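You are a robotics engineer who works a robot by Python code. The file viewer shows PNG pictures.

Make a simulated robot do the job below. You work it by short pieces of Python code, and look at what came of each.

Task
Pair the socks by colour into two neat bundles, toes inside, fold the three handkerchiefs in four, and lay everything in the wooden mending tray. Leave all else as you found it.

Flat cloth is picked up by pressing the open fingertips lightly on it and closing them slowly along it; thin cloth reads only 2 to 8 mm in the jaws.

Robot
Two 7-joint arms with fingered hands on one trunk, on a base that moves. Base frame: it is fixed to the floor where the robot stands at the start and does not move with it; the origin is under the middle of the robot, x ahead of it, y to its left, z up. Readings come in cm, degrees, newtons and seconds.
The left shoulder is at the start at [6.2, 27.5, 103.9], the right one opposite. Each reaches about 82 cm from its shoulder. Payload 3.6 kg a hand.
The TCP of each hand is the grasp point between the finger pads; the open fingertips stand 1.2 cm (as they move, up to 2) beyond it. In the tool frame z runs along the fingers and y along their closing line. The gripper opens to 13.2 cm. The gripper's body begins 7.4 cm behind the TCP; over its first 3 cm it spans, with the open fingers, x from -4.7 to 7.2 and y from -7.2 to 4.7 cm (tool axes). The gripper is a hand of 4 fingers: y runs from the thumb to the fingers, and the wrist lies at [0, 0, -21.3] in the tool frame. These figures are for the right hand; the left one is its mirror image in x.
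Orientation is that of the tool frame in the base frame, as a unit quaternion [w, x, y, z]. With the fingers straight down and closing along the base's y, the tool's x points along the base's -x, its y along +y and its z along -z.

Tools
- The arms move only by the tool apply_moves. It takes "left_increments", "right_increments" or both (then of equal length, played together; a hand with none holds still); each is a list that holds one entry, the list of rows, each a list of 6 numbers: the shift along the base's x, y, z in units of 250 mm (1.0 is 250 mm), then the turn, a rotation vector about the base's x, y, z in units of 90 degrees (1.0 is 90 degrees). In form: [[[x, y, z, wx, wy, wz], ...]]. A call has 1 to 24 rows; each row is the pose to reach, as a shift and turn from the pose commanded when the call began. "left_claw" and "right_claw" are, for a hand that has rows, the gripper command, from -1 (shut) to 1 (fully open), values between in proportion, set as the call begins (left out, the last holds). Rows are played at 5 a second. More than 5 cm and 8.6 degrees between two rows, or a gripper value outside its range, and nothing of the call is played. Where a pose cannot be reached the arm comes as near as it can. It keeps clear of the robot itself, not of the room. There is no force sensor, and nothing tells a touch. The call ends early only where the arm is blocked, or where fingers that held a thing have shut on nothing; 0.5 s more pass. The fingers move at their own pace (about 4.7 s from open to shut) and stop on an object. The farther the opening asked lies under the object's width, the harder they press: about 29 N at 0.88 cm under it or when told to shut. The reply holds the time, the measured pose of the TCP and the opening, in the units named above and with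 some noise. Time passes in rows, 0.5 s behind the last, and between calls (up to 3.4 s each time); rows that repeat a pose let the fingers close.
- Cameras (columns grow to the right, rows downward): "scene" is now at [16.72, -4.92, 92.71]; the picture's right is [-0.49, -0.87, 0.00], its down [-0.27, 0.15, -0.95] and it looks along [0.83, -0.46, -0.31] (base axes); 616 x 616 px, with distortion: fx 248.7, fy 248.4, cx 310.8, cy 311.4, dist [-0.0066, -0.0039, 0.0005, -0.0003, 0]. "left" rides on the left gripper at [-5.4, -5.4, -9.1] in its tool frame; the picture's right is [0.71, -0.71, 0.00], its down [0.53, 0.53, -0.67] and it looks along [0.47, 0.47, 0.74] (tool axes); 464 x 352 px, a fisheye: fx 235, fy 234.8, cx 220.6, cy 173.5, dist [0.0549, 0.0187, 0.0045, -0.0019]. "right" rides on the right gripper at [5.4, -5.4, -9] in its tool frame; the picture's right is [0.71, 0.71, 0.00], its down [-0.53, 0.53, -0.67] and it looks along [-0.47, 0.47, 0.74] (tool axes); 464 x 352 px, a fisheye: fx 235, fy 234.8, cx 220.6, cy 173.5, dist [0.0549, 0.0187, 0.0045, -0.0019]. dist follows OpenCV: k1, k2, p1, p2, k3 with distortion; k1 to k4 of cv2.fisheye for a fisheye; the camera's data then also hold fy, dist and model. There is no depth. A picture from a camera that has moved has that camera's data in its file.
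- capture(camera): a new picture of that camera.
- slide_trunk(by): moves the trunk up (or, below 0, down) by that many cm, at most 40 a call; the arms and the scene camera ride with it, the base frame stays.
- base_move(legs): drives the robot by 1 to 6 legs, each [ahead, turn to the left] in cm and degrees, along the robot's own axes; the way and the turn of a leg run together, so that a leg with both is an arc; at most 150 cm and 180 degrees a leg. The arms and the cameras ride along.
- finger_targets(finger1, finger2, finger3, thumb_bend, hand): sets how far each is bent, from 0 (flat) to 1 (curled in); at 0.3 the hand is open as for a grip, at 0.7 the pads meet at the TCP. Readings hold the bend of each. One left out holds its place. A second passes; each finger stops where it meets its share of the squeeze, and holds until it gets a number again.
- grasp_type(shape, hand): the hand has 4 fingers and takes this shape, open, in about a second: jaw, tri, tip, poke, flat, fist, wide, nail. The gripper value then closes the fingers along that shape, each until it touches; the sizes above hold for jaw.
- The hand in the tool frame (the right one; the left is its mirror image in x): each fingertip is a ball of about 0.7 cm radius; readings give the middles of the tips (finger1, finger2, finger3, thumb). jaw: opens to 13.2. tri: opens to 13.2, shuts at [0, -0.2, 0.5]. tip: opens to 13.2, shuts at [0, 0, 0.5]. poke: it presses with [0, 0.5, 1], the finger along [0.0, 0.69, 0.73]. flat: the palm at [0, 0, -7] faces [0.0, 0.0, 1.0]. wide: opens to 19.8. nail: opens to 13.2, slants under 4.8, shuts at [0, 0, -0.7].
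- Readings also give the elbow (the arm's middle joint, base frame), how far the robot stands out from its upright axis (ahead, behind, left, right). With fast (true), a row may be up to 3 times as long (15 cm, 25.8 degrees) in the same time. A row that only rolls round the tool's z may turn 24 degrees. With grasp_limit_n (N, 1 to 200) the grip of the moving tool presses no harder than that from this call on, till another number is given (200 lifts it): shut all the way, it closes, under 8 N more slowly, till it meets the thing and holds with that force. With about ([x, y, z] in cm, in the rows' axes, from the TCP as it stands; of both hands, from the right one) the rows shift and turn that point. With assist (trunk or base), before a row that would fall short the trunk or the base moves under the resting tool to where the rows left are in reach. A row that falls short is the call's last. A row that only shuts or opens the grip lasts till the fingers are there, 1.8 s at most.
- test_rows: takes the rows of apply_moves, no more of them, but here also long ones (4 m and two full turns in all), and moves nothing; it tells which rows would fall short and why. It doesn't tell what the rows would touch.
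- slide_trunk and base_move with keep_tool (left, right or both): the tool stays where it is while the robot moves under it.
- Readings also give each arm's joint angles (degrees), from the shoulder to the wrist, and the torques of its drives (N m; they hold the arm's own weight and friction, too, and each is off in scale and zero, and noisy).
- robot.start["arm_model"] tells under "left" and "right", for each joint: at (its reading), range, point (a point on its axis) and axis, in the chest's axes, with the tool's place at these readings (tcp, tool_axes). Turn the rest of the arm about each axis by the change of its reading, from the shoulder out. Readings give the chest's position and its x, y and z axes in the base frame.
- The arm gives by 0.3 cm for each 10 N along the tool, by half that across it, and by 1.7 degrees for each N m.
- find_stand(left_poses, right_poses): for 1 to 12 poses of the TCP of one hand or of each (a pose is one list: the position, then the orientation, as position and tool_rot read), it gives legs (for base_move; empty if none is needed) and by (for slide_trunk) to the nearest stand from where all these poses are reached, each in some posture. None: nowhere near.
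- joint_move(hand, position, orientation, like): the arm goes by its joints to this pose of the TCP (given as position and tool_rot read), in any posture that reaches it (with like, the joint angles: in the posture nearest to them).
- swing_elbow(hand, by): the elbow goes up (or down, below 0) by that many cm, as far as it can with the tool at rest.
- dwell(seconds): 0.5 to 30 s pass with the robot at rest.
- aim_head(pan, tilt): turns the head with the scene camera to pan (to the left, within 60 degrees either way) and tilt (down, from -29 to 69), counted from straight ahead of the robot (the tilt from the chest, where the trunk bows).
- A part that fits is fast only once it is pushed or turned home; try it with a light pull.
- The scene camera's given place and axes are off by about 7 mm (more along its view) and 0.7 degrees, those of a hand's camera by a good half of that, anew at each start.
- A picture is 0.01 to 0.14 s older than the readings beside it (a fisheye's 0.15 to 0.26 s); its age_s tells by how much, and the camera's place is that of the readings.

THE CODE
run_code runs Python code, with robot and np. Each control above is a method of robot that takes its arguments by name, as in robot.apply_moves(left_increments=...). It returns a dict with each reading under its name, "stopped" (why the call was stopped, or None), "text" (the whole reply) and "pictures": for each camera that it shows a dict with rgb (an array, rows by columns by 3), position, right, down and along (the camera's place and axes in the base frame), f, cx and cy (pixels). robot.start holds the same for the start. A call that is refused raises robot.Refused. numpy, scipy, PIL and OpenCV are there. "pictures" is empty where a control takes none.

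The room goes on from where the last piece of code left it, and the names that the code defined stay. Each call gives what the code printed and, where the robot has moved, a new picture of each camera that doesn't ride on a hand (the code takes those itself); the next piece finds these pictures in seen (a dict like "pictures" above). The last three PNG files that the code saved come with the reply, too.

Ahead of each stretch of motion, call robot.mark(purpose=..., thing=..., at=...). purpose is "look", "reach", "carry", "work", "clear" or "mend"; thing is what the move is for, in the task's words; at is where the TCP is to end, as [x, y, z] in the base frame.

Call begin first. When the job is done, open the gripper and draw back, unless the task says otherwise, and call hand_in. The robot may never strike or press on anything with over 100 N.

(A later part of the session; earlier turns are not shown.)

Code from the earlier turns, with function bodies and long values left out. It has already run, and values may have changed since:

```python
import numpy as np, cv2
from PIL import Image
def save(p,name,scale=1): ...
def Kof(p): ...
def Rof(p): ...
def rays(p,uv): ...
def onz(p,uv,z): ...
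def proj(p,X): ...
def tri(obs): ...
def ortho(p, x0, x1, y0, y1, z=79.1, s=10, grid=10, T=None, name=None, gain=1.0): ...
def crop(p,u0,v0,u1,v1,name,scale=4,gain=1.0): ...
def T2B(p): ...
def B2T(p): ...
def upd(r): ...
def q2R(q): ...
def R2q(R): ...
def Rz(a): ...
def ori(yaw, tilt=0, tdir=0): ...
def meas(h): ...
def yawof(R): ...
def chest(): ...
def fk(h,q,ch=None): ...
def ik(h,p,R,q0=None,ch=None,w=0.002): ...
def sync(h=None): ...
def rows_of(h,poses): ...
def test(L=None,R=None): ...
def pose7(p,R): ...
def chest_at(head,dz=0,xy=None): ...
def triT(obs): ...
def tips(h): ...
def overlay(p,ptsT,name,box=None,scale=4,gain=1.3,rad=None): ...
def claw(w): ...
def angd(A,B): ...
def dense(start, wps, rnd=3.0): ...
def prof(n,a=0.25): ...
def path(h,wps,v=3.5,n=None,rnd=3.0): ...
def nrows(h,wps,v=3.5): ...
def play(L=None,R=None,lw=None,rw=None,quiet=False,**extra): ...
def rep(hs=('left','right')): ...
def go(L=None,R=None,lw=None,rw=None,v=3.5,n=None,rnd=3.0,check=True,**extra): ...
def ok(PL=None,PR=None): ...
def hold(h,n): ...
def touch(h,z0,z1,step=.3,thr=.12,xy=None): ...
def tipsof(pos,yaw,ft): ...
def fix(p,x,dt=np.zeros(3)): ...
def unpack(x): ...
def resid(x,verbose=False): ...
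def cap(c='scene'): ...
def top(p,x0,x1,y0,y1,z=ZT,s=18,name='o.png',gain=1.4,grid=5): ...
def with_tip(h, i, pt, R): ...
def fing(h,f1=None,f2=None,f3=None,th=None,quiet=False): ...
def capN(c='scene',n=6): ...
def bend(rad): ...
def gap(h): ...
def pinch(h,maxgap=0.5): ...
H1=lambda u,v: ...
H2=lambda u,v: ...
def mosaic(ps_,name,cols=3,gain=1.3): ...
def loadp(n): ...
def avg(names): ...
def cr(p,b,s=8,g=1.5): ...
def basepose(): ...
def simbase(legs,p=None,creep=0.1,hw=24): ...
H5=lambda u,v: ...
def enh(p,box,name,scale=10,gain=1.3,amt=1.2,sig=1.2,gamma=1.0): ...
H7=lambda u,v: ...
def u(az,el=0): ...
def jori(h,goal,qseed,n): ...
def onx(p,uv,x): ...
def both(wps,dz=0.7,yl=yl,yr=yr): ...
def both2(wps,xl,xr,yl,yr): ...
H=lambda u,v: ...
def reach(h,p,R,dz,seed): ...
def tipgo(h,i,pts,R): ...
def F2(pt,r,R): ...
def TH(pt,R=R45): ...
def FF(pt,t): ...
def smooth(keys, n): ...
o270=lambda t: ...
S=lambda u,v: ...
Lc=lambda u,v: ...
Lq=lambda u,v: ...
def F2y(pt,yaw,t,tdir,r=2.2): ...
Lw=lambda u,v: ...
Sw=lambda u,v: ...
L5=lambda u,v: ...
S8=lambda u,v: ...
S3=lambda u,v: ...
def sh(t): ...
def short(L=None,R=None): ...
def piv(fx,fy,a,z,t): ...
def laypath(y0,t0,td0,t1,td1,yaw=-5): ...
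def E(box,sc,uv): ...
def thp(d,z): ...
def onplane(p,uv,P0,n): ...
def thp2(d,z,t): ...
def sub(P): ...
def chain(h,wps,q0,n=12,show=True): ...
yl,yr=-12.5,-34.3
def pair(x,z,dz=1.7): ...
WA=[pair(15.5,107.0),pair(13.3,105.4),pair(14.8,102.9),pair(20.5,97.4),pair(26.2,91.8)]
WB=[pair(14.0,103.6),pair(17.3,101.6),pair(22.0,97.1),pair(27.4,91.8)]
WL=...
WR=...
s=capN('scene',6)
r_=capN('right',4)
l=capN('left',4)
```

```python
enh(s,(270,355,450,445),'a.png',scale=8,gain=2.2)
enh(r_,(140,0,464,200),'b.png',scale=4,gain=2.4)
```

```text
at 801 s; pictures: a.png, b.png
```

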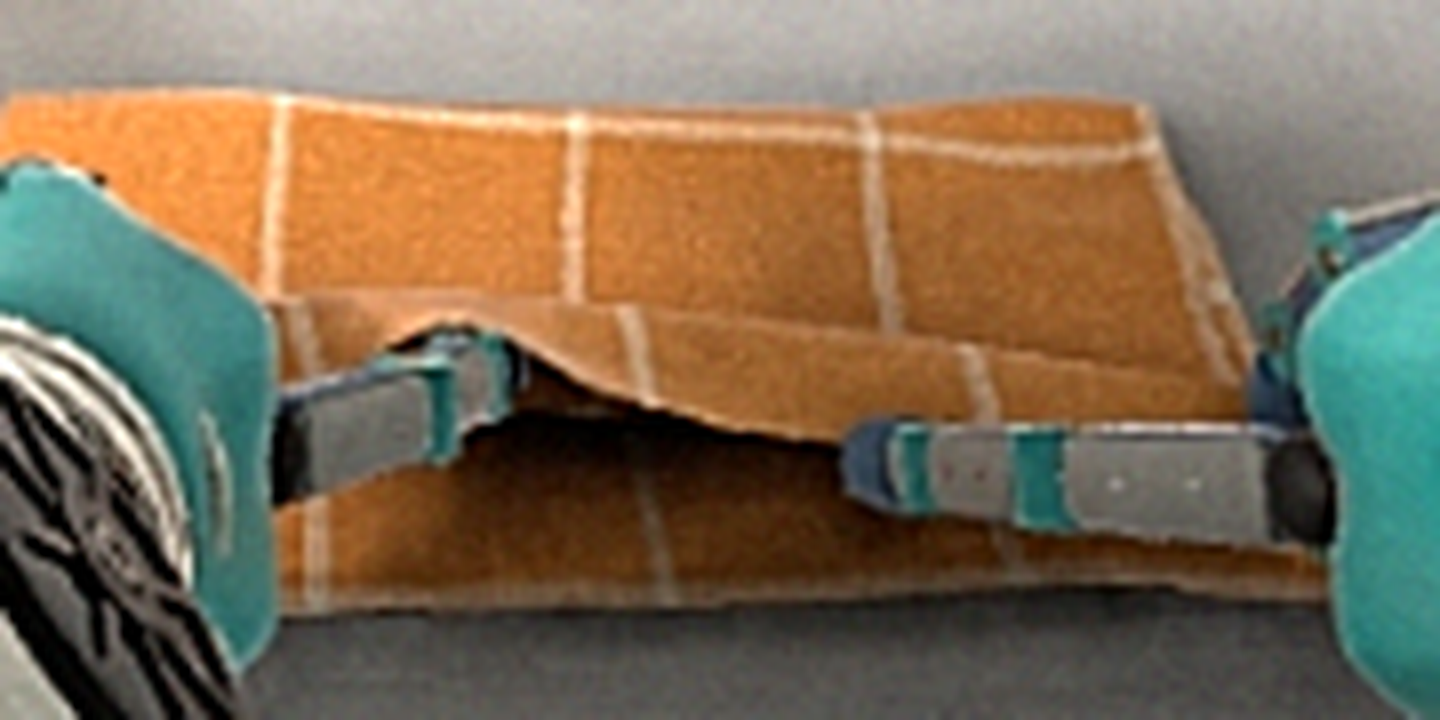

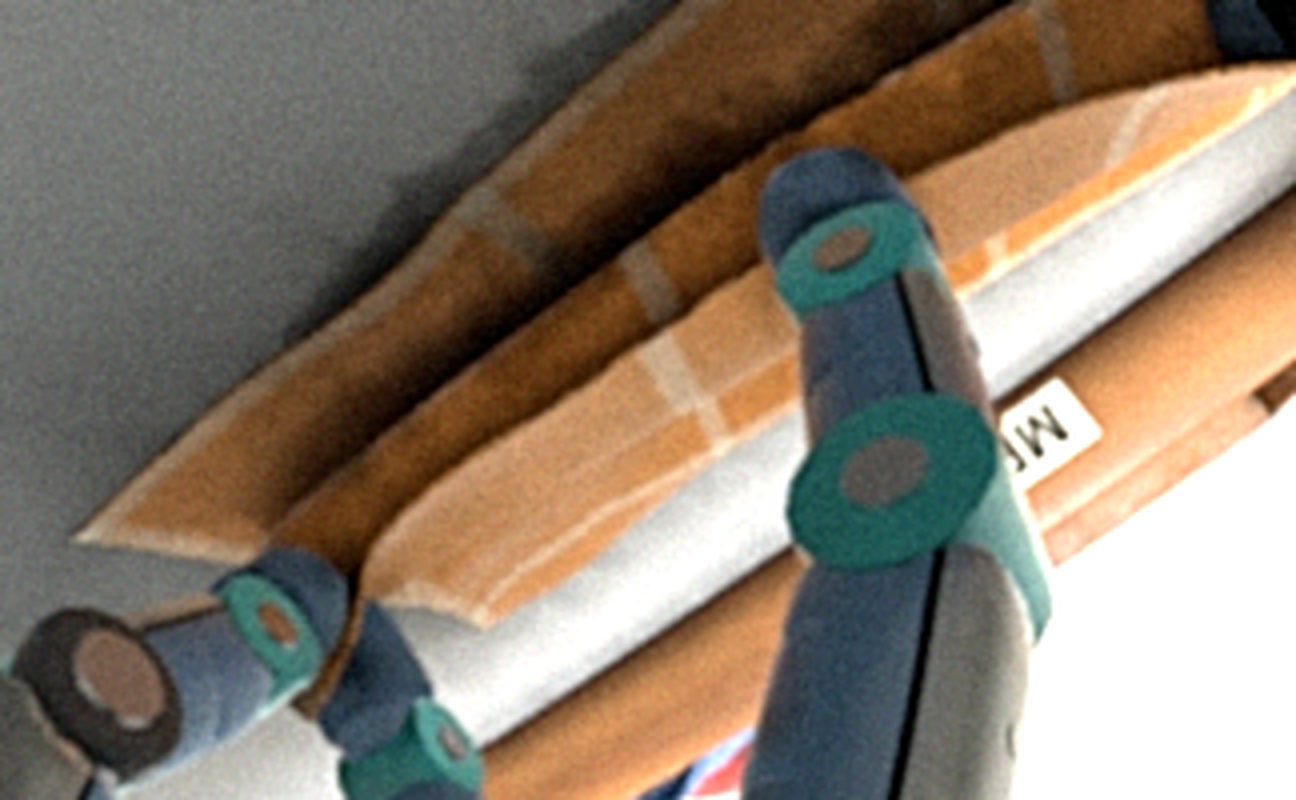

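```python
bS=(270,355); bR=(140,0)
for n,a,b in [('ridge29',(970,348),(688,403)),('edge22',(648,400),(1148,92)),('ridge22',(625,308),(1110,168)),('midstripe end',(1152,148),(480,605)),('mid29',(875,137),(712,435)),('hem29',(1020,585),(475,190)),('hem corner',None,None)]:
    if a: print(n,triT([(s,E(bS,8,a)),(r_,E(bR,4,b))]))
print(onplane(r_,[E(bR,4,q) for q in [(645,350),(630,250),(670,320)]],[0,-28.7,0],np.array([0,1.,0])))
print(B2T(onz(s,[E(bS,8,q) for q in [(875,137),(1040,157),(1152,148),(577,122),(283,100),(892,335),(573,300)]],81.0)).round(1).tolist())
```

```text
ridge29 (array([ 18.02, -28.93,  82.9 ]), array([0.08, 0.08]))
edge22 (array([ 16.62, -22.64,  83.63]), array([0.2, 0.2]))
ridge22 (array([ 18.76, -22.51,  83.36]), array([0.18, 0.18]))
midstripe end (array([ 24.16, -34.73,  81.31]), array([0.04, 0.04]))
mid29 (array([ 24.79, -28.91,  81.05]), array([0.03, 0.03]))
hem29 (array([ 14.46, -29.24,  81.02]), array([0.13, 0.13]))
[[ 61.31 -28.7   61.  ]
 [ 12.63 -28.7   83.93]
 [ 14.6  -28.7   83.58]]
[[24.8, -28.9, 81.0], [24.2, -32.4, 81.0], [24.4, -34.9, 81.0], [25.3, -22.3, 81.0], [26.0, -15.7, 81.0], [19.7, -28.1, 81.0], [20.6, -21.7, 81.0]]
at 801 s; pictures: none, as the robot has not moved
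```

```python
robot.mark(purpose='mend',thing='orange handkerchief',at=list(T2B([24.3,-34.3,87.2])))
WR=[([x,-34.3,z],ori(270,t,0)) for x,z,t in [(18.5,87.5,32),(22,90.6,24),(25.3,90.3,20),(24.6,87.2,25)]]
WL=[([x,-12.0,z],ori(90,t,0)) for x,z,t in [(19.3,86.3,40),(22.3,88.8,28),(25.2,88.5,22),(24.6,86.2,28)]]
go(L=WL,R=WR,v=2.0,rnd=1.5)
s=capN('scene',6); top(s,4,40,-44,-2,s=24,name='c.png',gain=1.7,z=80.4)
r_=capN('right',4); l=capN('left',4)
Image.fromarray(np.clip(np.hstack([l['rgb'],r_['rgb']])*1.7,0,255).astype(np.uint8)).resize((1856,704),Image.LANCZOS).save('b.png')
```

```text
t=803.3 left p=[ 24.49 -12.01  86.22] err=[-0.11 -0.01  0.02] aerr=0.5 yaw=90 w=0.0 bend=[0.28, 0.66, 0.28, 0.7] tips=[0.07, 0.56, 1.02],[0.01, -0.22, 0.56]
     q=[88.6, 16.7, -117.4, 89.5, -129.0, 52.2, 115.8] tq=[12.45, 3.81, 4.59, 0.14, -0.26, -0.15, -0.04]
t=803.3 right p=[ 24.62 -34.29  87.33] err=[0.02 0.01 0.13] aerr=0.5 yaw=-90 w=0.0 bend=[0.28, 0.69, 0.19, 0.7] tips=[-0.01, 0.7, 0.76],[-0.04, -0.18, 0.62]
     q=[89.8, 35.7, -123.2, 101.9, -133.2, 44.1, -67.7] tq=[11.42, 3.8, 3.68, -0.22, -0.1, 0.04, 0.03]
at 803 s; pictures: scene, c.png, b.png
```

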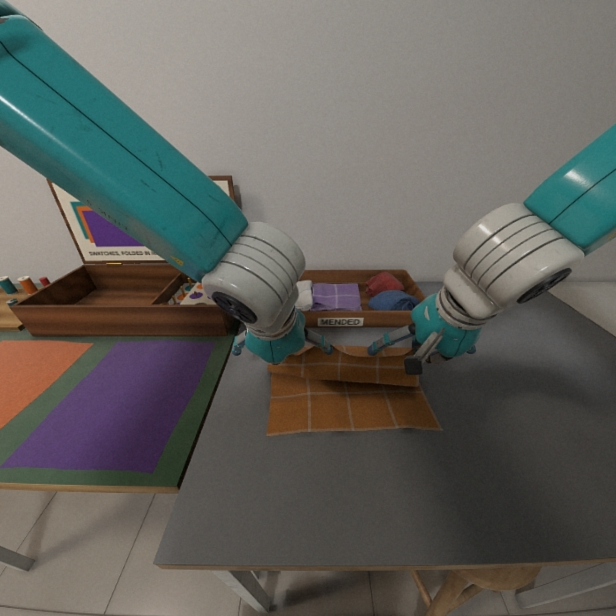

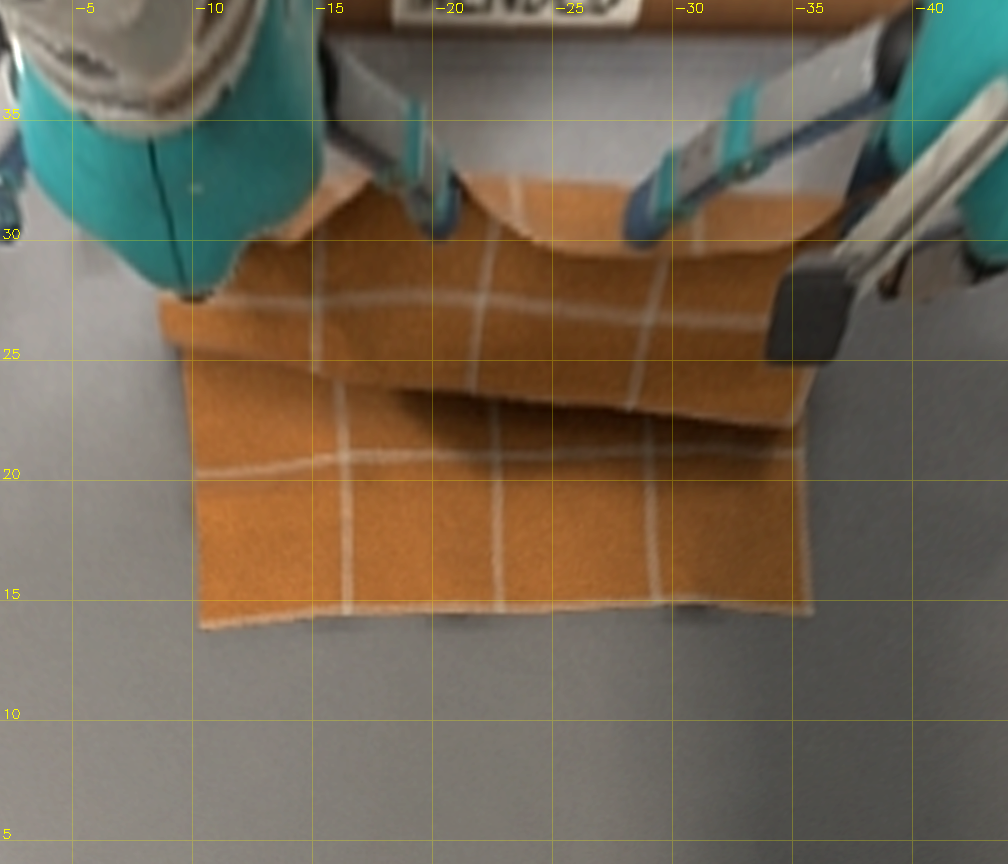

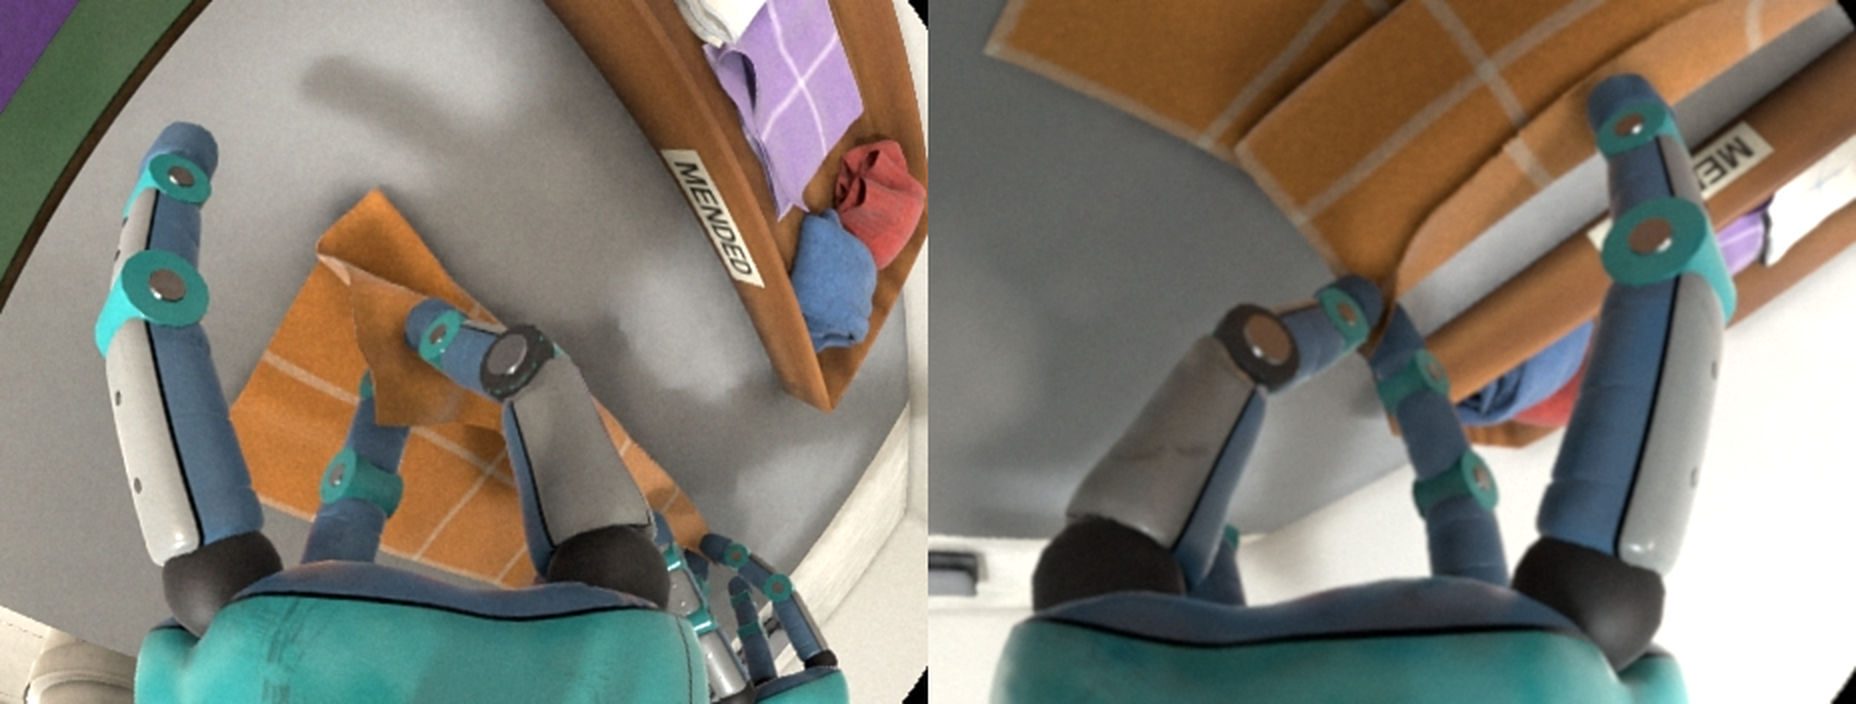

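```python
WR=[([x,-34.3,z],ori(270,t,0)) for x,z,t in [(26,91,15),(28.3,93.8,8)]]
WL=[([x,-12.1,z],ori(90,t,0)) for x,z,t in [(26,89.5,17),(28.3,91.9,8)]]
go(L=WL,R=WR,v=2.0,rnd=1.5)
s=capN('scene',3); top(s,4,40,-44,-2,s=18,name='a.png',gain=1.7,z=80.4)
WR=[([x,-34.3,z],ori(270,t,0)) for x,z,t in [(25.8,90.6,18),(23.0,87.0,28)]]
WL=[([x,-12.1,z],ori(90,t,0)) for x,z,t in [(26.0,89.0,20),(23.4,86.0,32)]]
go(L=WL,R=WR,v=1.6,rnd=1.5)
s=capN('scene',6); top(s,4,40,-44,-2,s=24,name='c.png',gain=1.7,z=80.4)
r_=capN('right',4); l=capN('left',4)
Image.fromarray(np.clip(np.hstack([l['rgb'],r_['rgb']])*1.7,0,255).astype(np.uint8)).resize((1856,704),Image.LANCZOS).save('b.png')
```

```text
t=806.0 left p=[ 28.32 -12.12  91.92] err=[ 0.02 -0.02  0.02] aerr=0.2 yaw=90 w=0.0 bend=[0.28, 0.66, 0.28, 0.7] tips=[0.07, 0.56, 1.02],[0.01, -0.22, 0.56]
     q=[90.4, 19.2, -106.8, 70.3, -85.2, 55.1, 69.1] tq=[14.26, 4.11, 4.46, -0.67, -0.16, -0.22, 0.01]
t=806.0 right p=[ 28.33 -34.31  93.93] err=[ 0.03 -0.01  0.13] aerr=0.5 yaw=-90 w=0.0 bend=[0.28, 0.68, 0.19, 0.7] tips=[0.01, 0.8, 0.72],[0.0, 0.08, 0.55]
     q=[96.8, 37.0, -119.0, 86.5, -80.8, 44.5, -116.1] tq=[12.3, 4.16, 3.94, -1.17, 0.02, -0.05, 0.01]
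t=808.5 left p=[ 23.39 -12.04  86.16] err=[-0.01  0.06  0.16] aerr=0.2 yaw=90 w=0.0 bend=[0.28, 0.66, 0.28, 0.7] tips=[0.07, 0.56, 1.02],[0.05, -0.03, 0.54]
     q=[88.5, 14.6, -120.4, 92.0, -136.2, 54.7, 124.9] tq=[12.49, 3.88, 3.8, 0.36, -0.37, 0.1, 0.0]
t=808.5 right p=[ 23.04 -34.27  87.14] err=[0.04 0.03 0.14] aerr=0.4 yaw=-90 w=0.0 bend=[0.28, 0.68, 0.19, 0.7] tips=[-0.03, 0.74, 0.73],[0.06, -0.06, 0.6]
     q=[86.5, 36.2, -122.2, 105.5, -142.5, 49.3, -61.0] tq=[10.71, 3.41, 4.15, 0.25, -0.18, 0.24, 0.04]
at 809 s; pictures: scene, a.png, c.png, b.png
```

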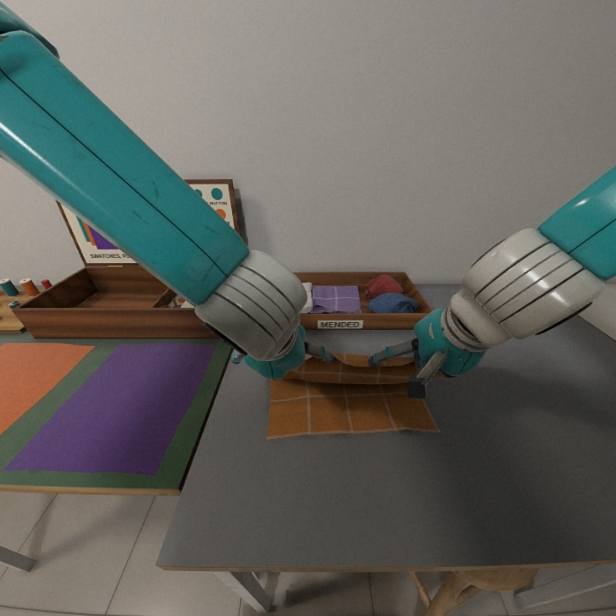

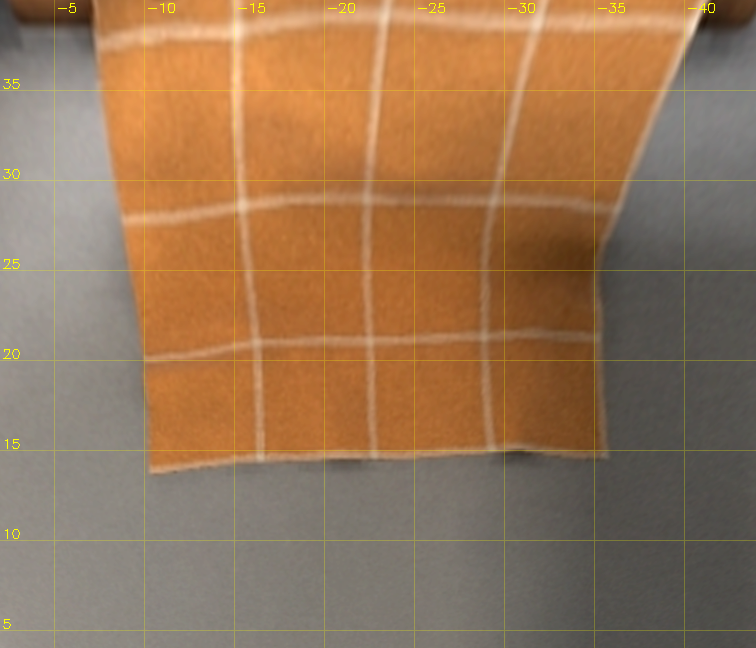

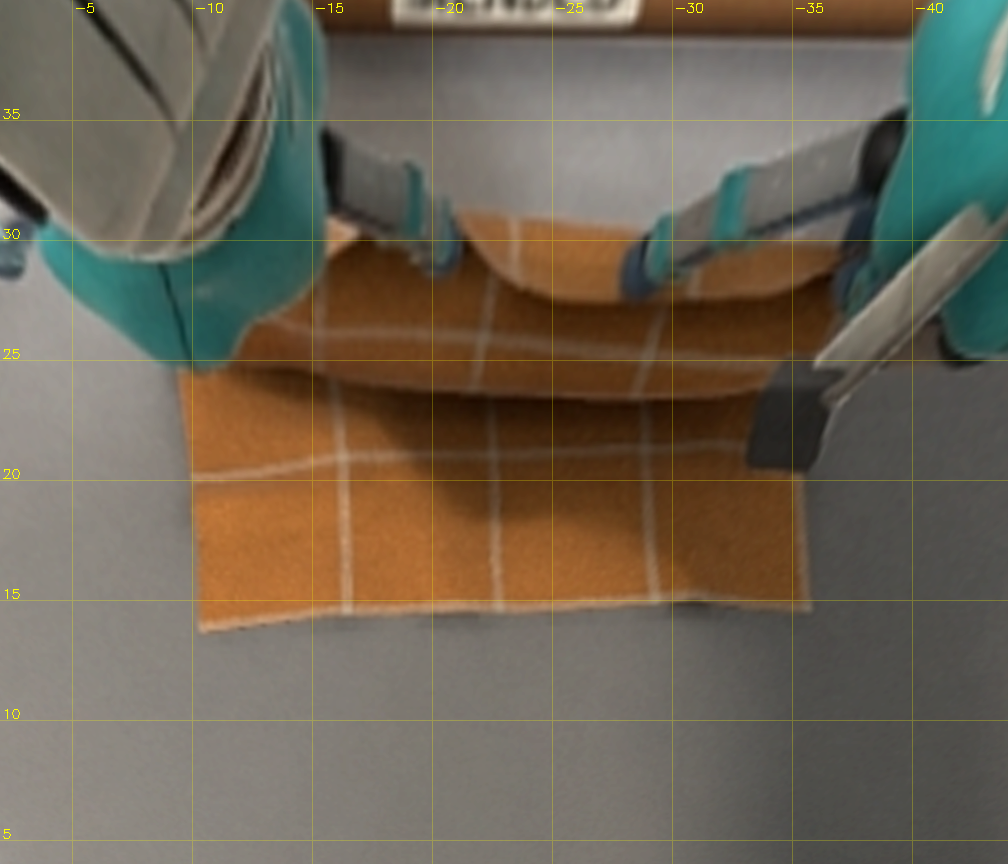

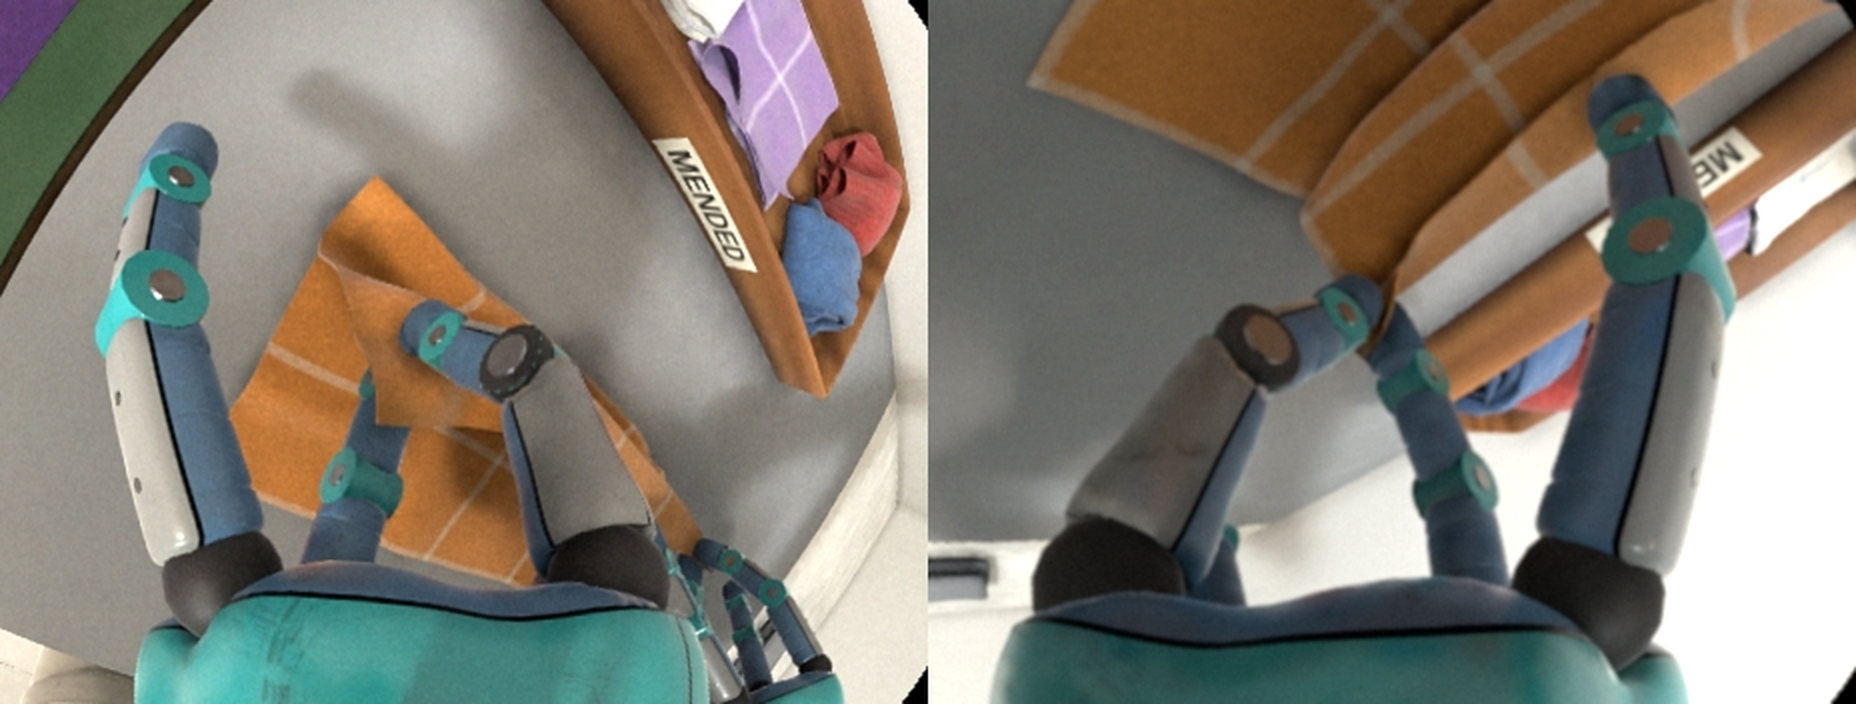

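```python
robot.mark(purpose='work',thing='orange handkerchief',at=list(T2B([16,-34.3,82.9])))
WR=[([x,-34.4,z],ori(270,t,0)) for x,z,t in [(19.5,84.5,34),(16.2,82.9,37)]]
WL=[([x,-12.0,z],ori(90,t,0)) for x,z,t in [(20.5,84.0,41),(17.3,82.6,45)]]
go(L=WL,R=WR,v=1.4,rnd=1.5)
s=capN('scene',6); top(s,4,40,-44,-2,s=24,name='c.png',gain=1.9,z=80.8)
r_=capN('right',4); l=capN('left',4)
Image.fromarray(np.clip(np.hstack([l['rgb'],r_['rgb']])*1.7,0,255).astype(np.uint8)).resize((1856,704),Image.LANCZOS).save('b.png')
```

```text
t=810.9 left p=[ 17.23 -12.03  82.64] err=[-0.07 -0.03  0.04] aerr=0.4 yaw=90 w=0.0 bend=[0.28, 0.66, 0.28, 0.7] tips=[0.07, 0.56, 1.02],[0.05, -0.03, 0.54]
     q=[80.6, 6.9, -126.0, 98.1, -155.5, 75.7, 144.0] tq=[11.44, 2.78, 4.32, 1.94, -0.23, 0.35, -0.02]
t=810.9 right p=[ 16.17 -34.4   83.04] err=[-0.03 -0.    0.14] aerr=0.5 yaw=-90 w=0.0 bend=[0.28, 0.69, 0.19, 0.7] tips=[-0.03, 0.74, 0.73],[0.06, -0.06, 0.6]
     q=[83.8, 25.7, -134.5, 113.7, -163.5, 65.8, -33.0] tq=[9.34, 3.66, 2.88, 1.47, -0.01, 0.52, 0.0]
at 811 s; pictures: scene, c.png, b.png
```

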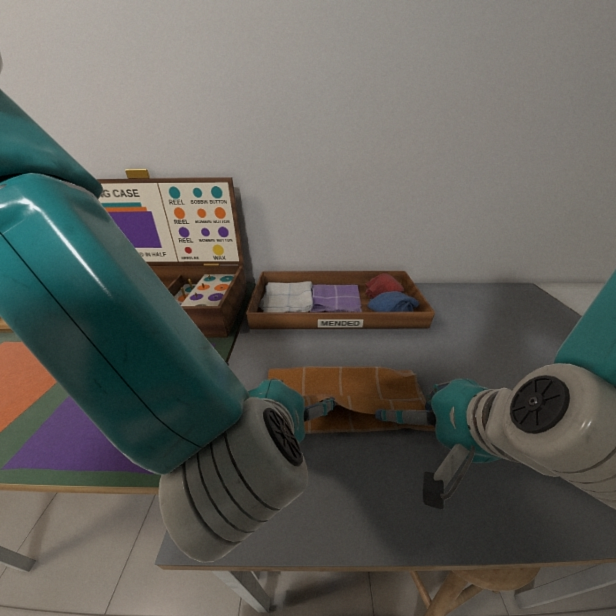

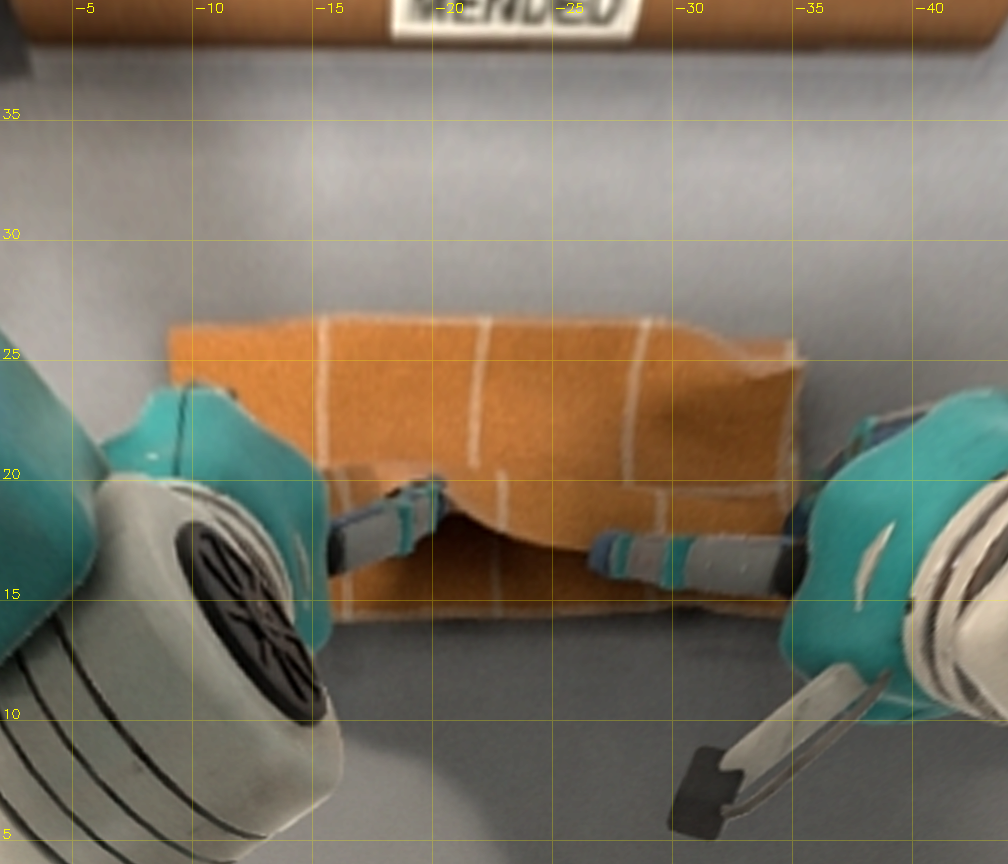

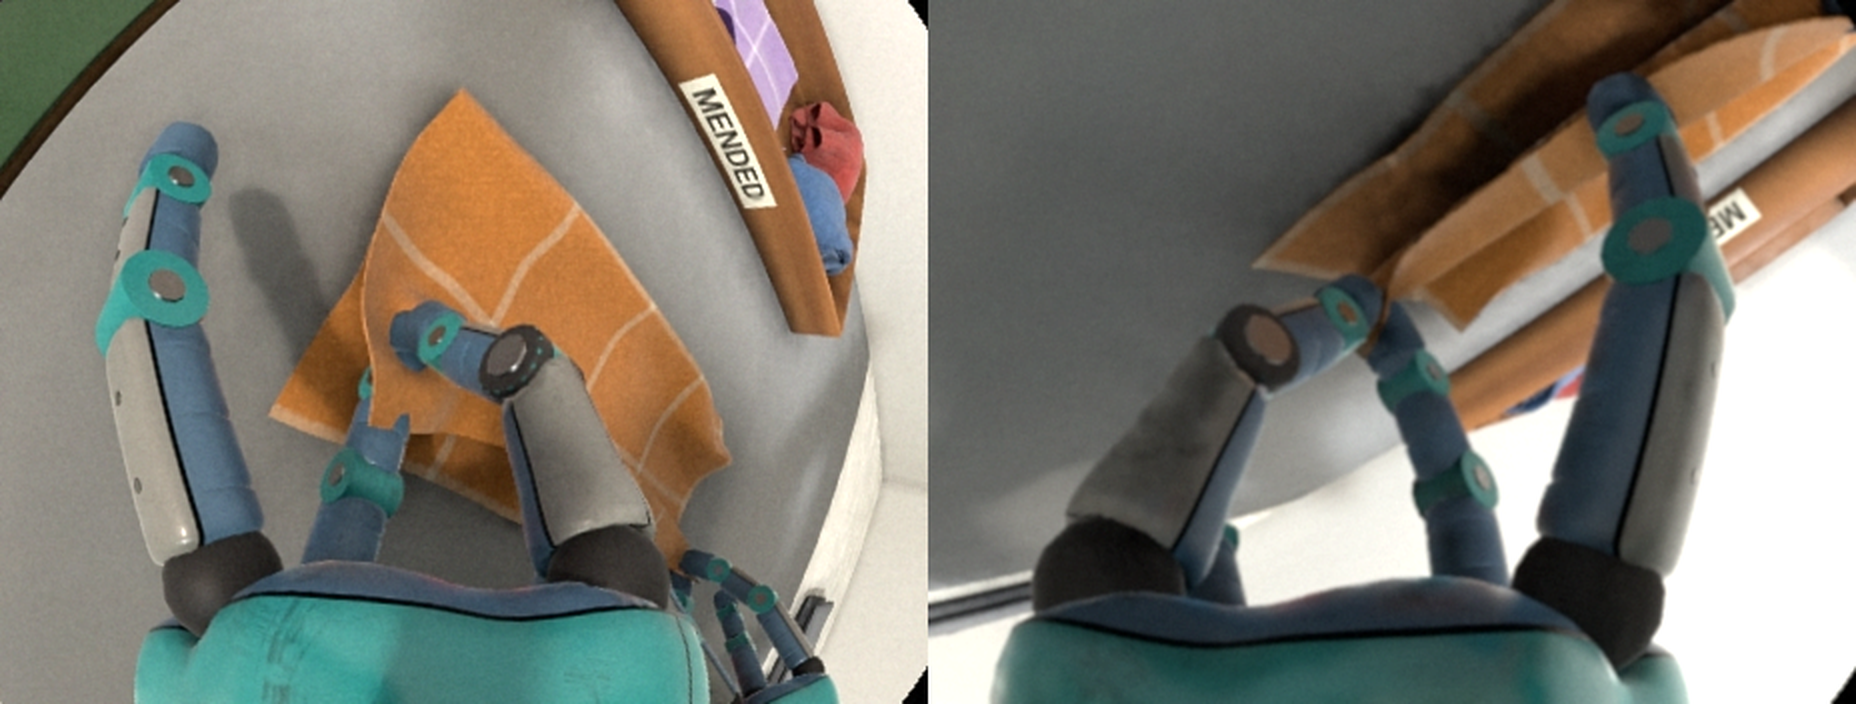

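```python
robot.mark(purpose='clear',thing='orange handkerchief',at=list(T2B([13,-37,88])))
play(L=[([17.2,-12.0,82.85],ori(90,45,0))]*5,R=[([16.2,-34.4,83.15],ori(270,37,0))]*5,lw=2.4,rw=2.4,quiet=True)
go(L=[([14.2,-11.2,83.1],ori(90,45,0)),([12,-9,85.5],ori(90,42,0)),([13,-1,92],ori(90,25,0))],R=[([14.2,-35,83.5],ori(270,36,0)),([12.8,-36.3,85.5],ori(270,32,0)),([14,-37,89],ori(265,20,0))],v=1.7,rnd=1.2)
s=capN('scene',8); top(s,4,36,-44,-2,s=24,name='c.png',gain=1.9,z=80.5)
r_=capN('right',4); l=capN('left',4)
Image.fromarray(np.clip(np.hstack([l['rgb'],r_['rgb']])*1.7,0,255).astype(np.uint8)).resize((1856,704),Image.LANCZOS).save('b.png')
```

```text
t=815.3 left p=[13.02 -0.97 92.07] err=[0.02 0.03 0.07] aerr=0.2 yaw=90 w=2.48 bend=[0.04, 0.63, 0.06, 0.62] tips=[0.0, 1.87, 0.49],[0.03, -1.92, 0.51]
     q=[94.9, 36.6, -124.0, 128.7, -142.5, 61.5, 132.9] tq=[11.77, 3.28, 3.76, 1.74, -0.28, 0.13, 0.1]
t=815.3 right p=[ 13.97 -36.94  89.17] err=[-0.03  0.06  0.17] aerr=0.4 yaw=-95 w=2.64 bend=[0.05, 0.63, 0.08, 0.62] tips=[-0.03, 1.9, 0.52],[-0.02, -1.89, 0.57]
     q=[89.3, 44.0, -124.3, 124.1, -141.4, 53.9, -53.0] tq=[9.48, 3.62, 3.3, 0.81, -0.12, 0.01, -0.06]
at 815 s; pictures: scene, c.png, b.png
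```

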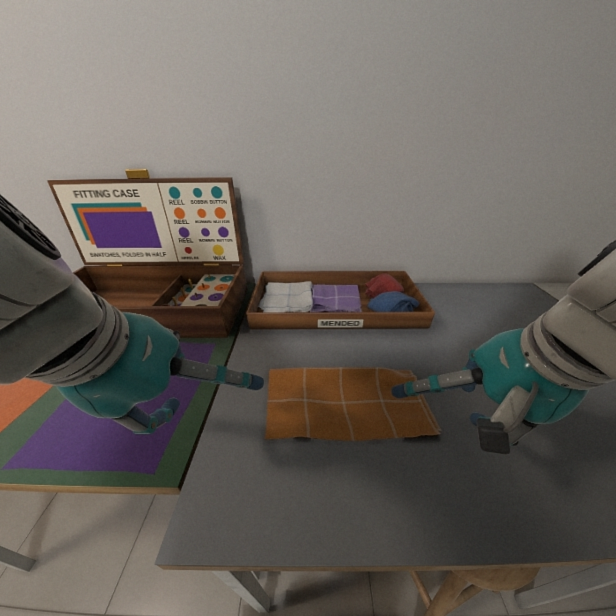

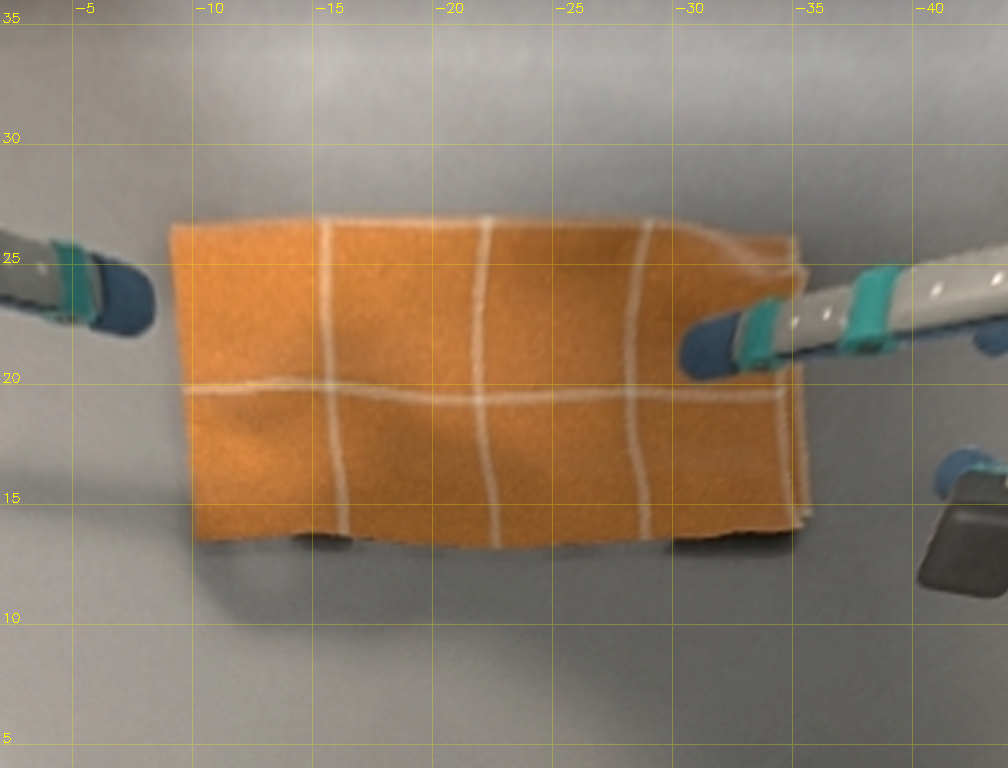

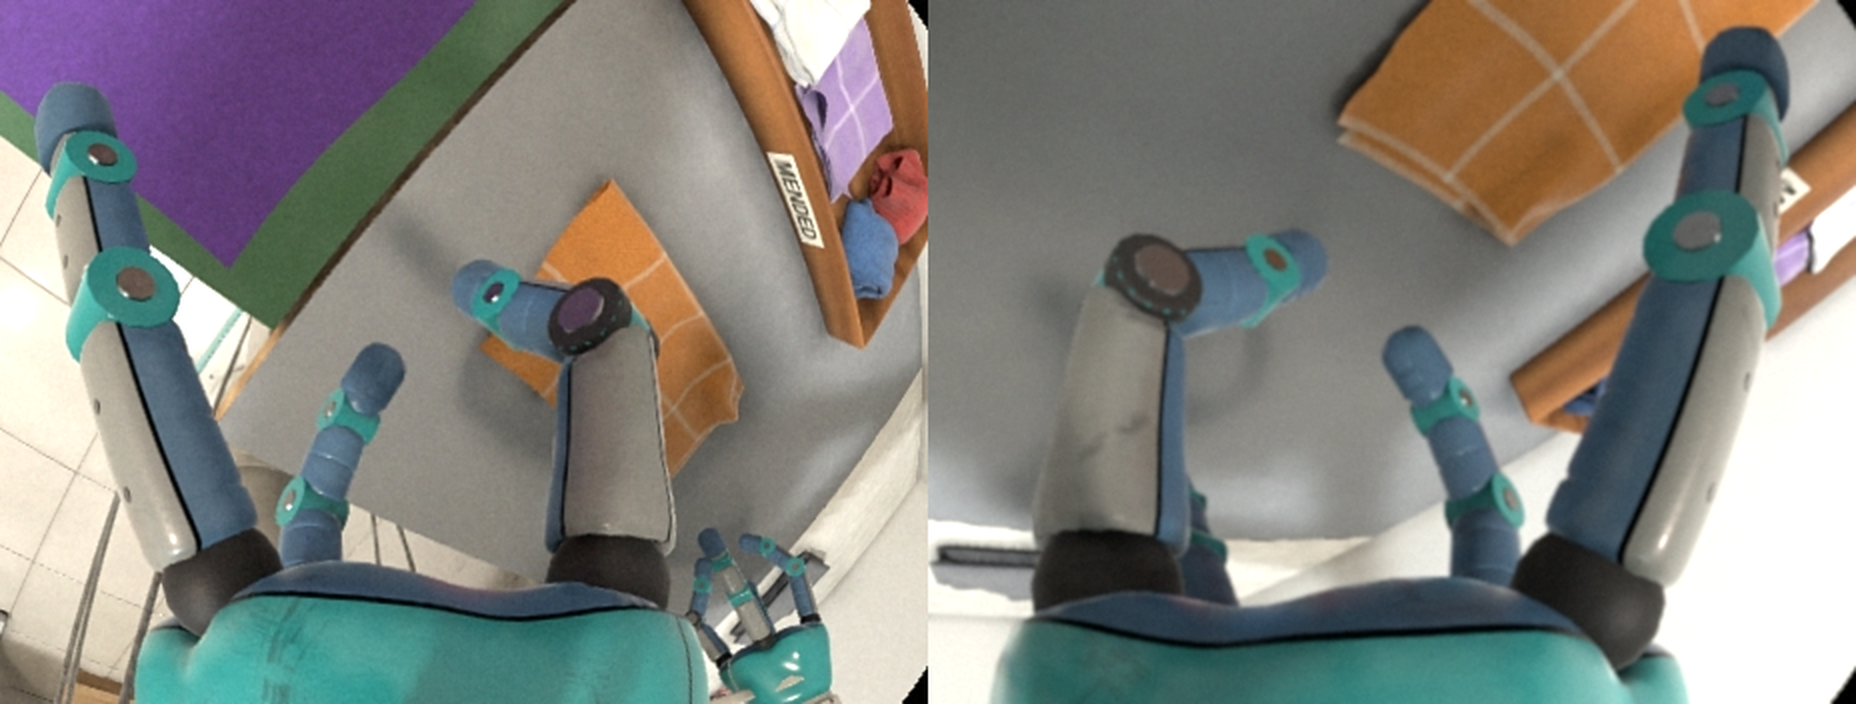

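```python
def THs(pt,t,off=np.array([0,0.0,0.05])): R_=o270(t); return (np.array(pt,float)-R_@off,R_)
for y in (-29,-27,-31):
    pre=[([17,-29,88],ori(225,10,0)),([20.1,-22,81.4],ori(181,0,0)),([16,-25,81.4],ori(230,0,0)),([7.8,y,81.4],ori(270,0,0)),([7,y,84.5],ori(270,3,0)),([2,y,84.8],o270(12)),THs([-5.5,y,82],24),THs([-5.8,y,77.5],37)]
    sc=[THs([x,y,z],t) for x,z,t in [(-4.8,75.4,39),(-3.3,74.1,40),(2,74,44),(1.8,75.3,44),(-0.7,76.7,44),(-2.6,79.6,44),(-1.2,81,44)]]
    lift=[([1.5,y,83.8],o270(44)),([7,y,90],o270(48)),([14,y,98.5],o270(55)),([23,y,106],o270(62))]
    print(y,short(R=pre+sc+lift))
```

```text
-29 ok
-27 right hand would fall short: row 8 (row 8: the arm would meet the robot's body; short by 2.0 cm and 6.0 degrees; another posture of the arm reaches the last pose; with as
-31 right hand would fall short: row 11 (row 11: joint 3, 5 at its end (1 is at the shoulder); short by 4.4 cm and 4.0 degrees; another posture of the arm reaches the last po
at 815 s; pictures: scene
```

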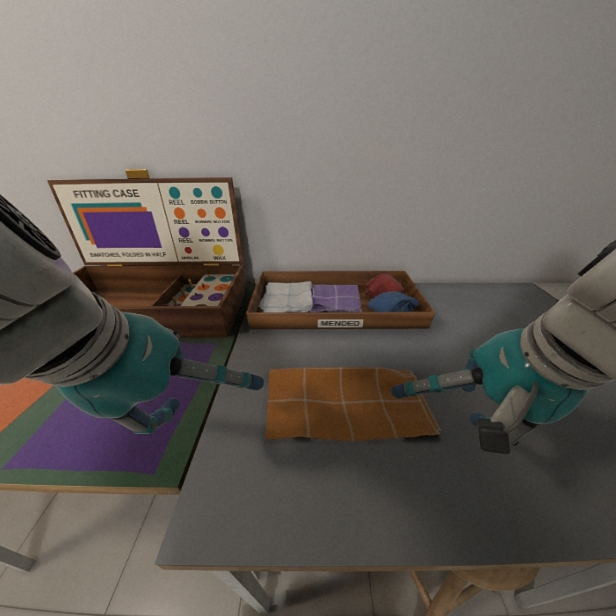

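```python
robot.mark(purpose='reach',thing='orange handkerchief',at=list(T2B([20.2,-22.2,81.3])))
go(R=[([18,-28,88],ori(220,8,0)),([20.2,-22.2,84.5],ori(183,0,0)),([20.2,-22.2,81.9],ori(181,0,0))],v=3.2,rw=7.2,rnd=1.5)
play(R=[([20.2,-22.2,z],ori(181,0,0)) for z in (81.5,81.25)])
print(tips('right'))
```

```text
t=819.7 right p=[ 20.15 -22.2   82.05] err=[-0.05  0.    0.15] aerr=0.2 yaw=-179 w=7.16 bend=[0.05, 0.49, 0.08, 0.48] tips=[-0.03, 4.18, 0.5],[0.07, -4.38, 0.54]
     q=[74.8, 17.1, -101.7, 72.5, -97.0, 57.9, -16.8] tq=[11.58, 3.13, 4.19, 0.46, -0.03, -0.18, 0.1]
t=820.6 right p=[ 20.23 -22.22  81.54] err=[ 0.03 -0.02  0.29] aerr=0.3 yaw=-179 w=7.16 bend=[0.05, 0.49, 0.08, 0.48] tips=[-0.03, 4.18, 0.5],[0.07, -4.38, 0.54]
     q=[74.3, 16.5, -102.0, 71.5, -97.3, 57.6, -17.2] tq=[10.19, 2.29, 3.72, 0.15, 0.19, -0.05, 0.0]
[[ 29.88 -22.01  82.49]
 [ 20.28 -26.4   81.05]
 [ 10.94 -22.4   82.33]
 [ 20.23 -17.84  80.98]]
at 821 s; pictures: scene
```

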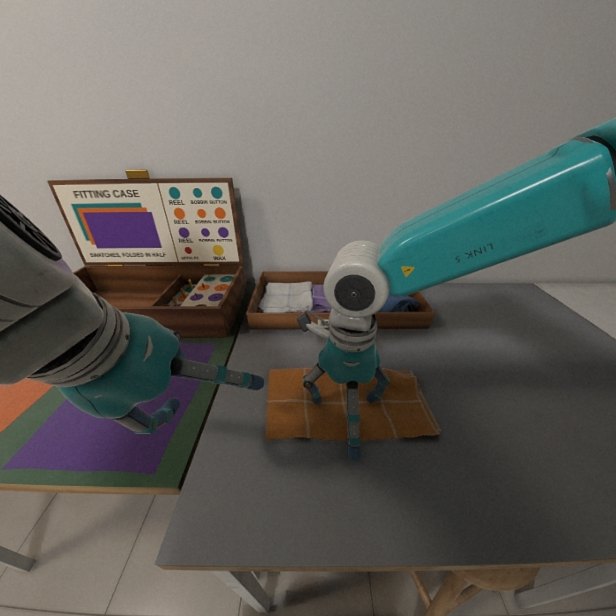

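```python
robot.mark(purpose='work',thing='orange handkerchief',at=list(T2B([9.5,-29,81.1])))
K=smooth([[0,20.2,-22.2,181],[1,18.5,-24.5,212],[2,15.8,-27,242],[3,12.5,-28.6,263],[3.7,10,-29,269]],22)
PR=[([20.2,-22.2,81.12],ori(181,0,0))]+[([x,y_,81.12],ori(a,0,0)) for x,y_,a in K]
if ok(None,PR): play(R=PR)
print(tips('right'))
s=capN('scene',4); r_=capN('right',4)
enh(r_,(0,0,464,352),'b.png',scale=3,gain=1.7)
top(s,-6,30,-44,-14,s=28,name='c.png',gain=1.9,z=80.4)
```

```text
t=825.6 right p=[ 10.14 -28.94  81.47] err=[0.14 0.06 0.35] aerr=0.6 yaw=-91 w=5.12 bend=[0.07, 0.54, 0.08, 0.55] tips=[0.04, 3.33, 0.52],[0.04, -2.84, 0.52]
     q=[78.7, 28.8, -115.3, 102.9, -112.0, 48.9, -79.1] tq=[7.98, 2.97, 2.41, 1.44, 0.21, 0.03, 0.1]
[[ 10.28 -19.37  82.35]
 [ 13.47 -28.96  80.96]
 [  9.95 -38.33  82.25]
 [  7.3  -28.84  80.94]]
at 826 s; pictures: scene, b.png, c.png
```

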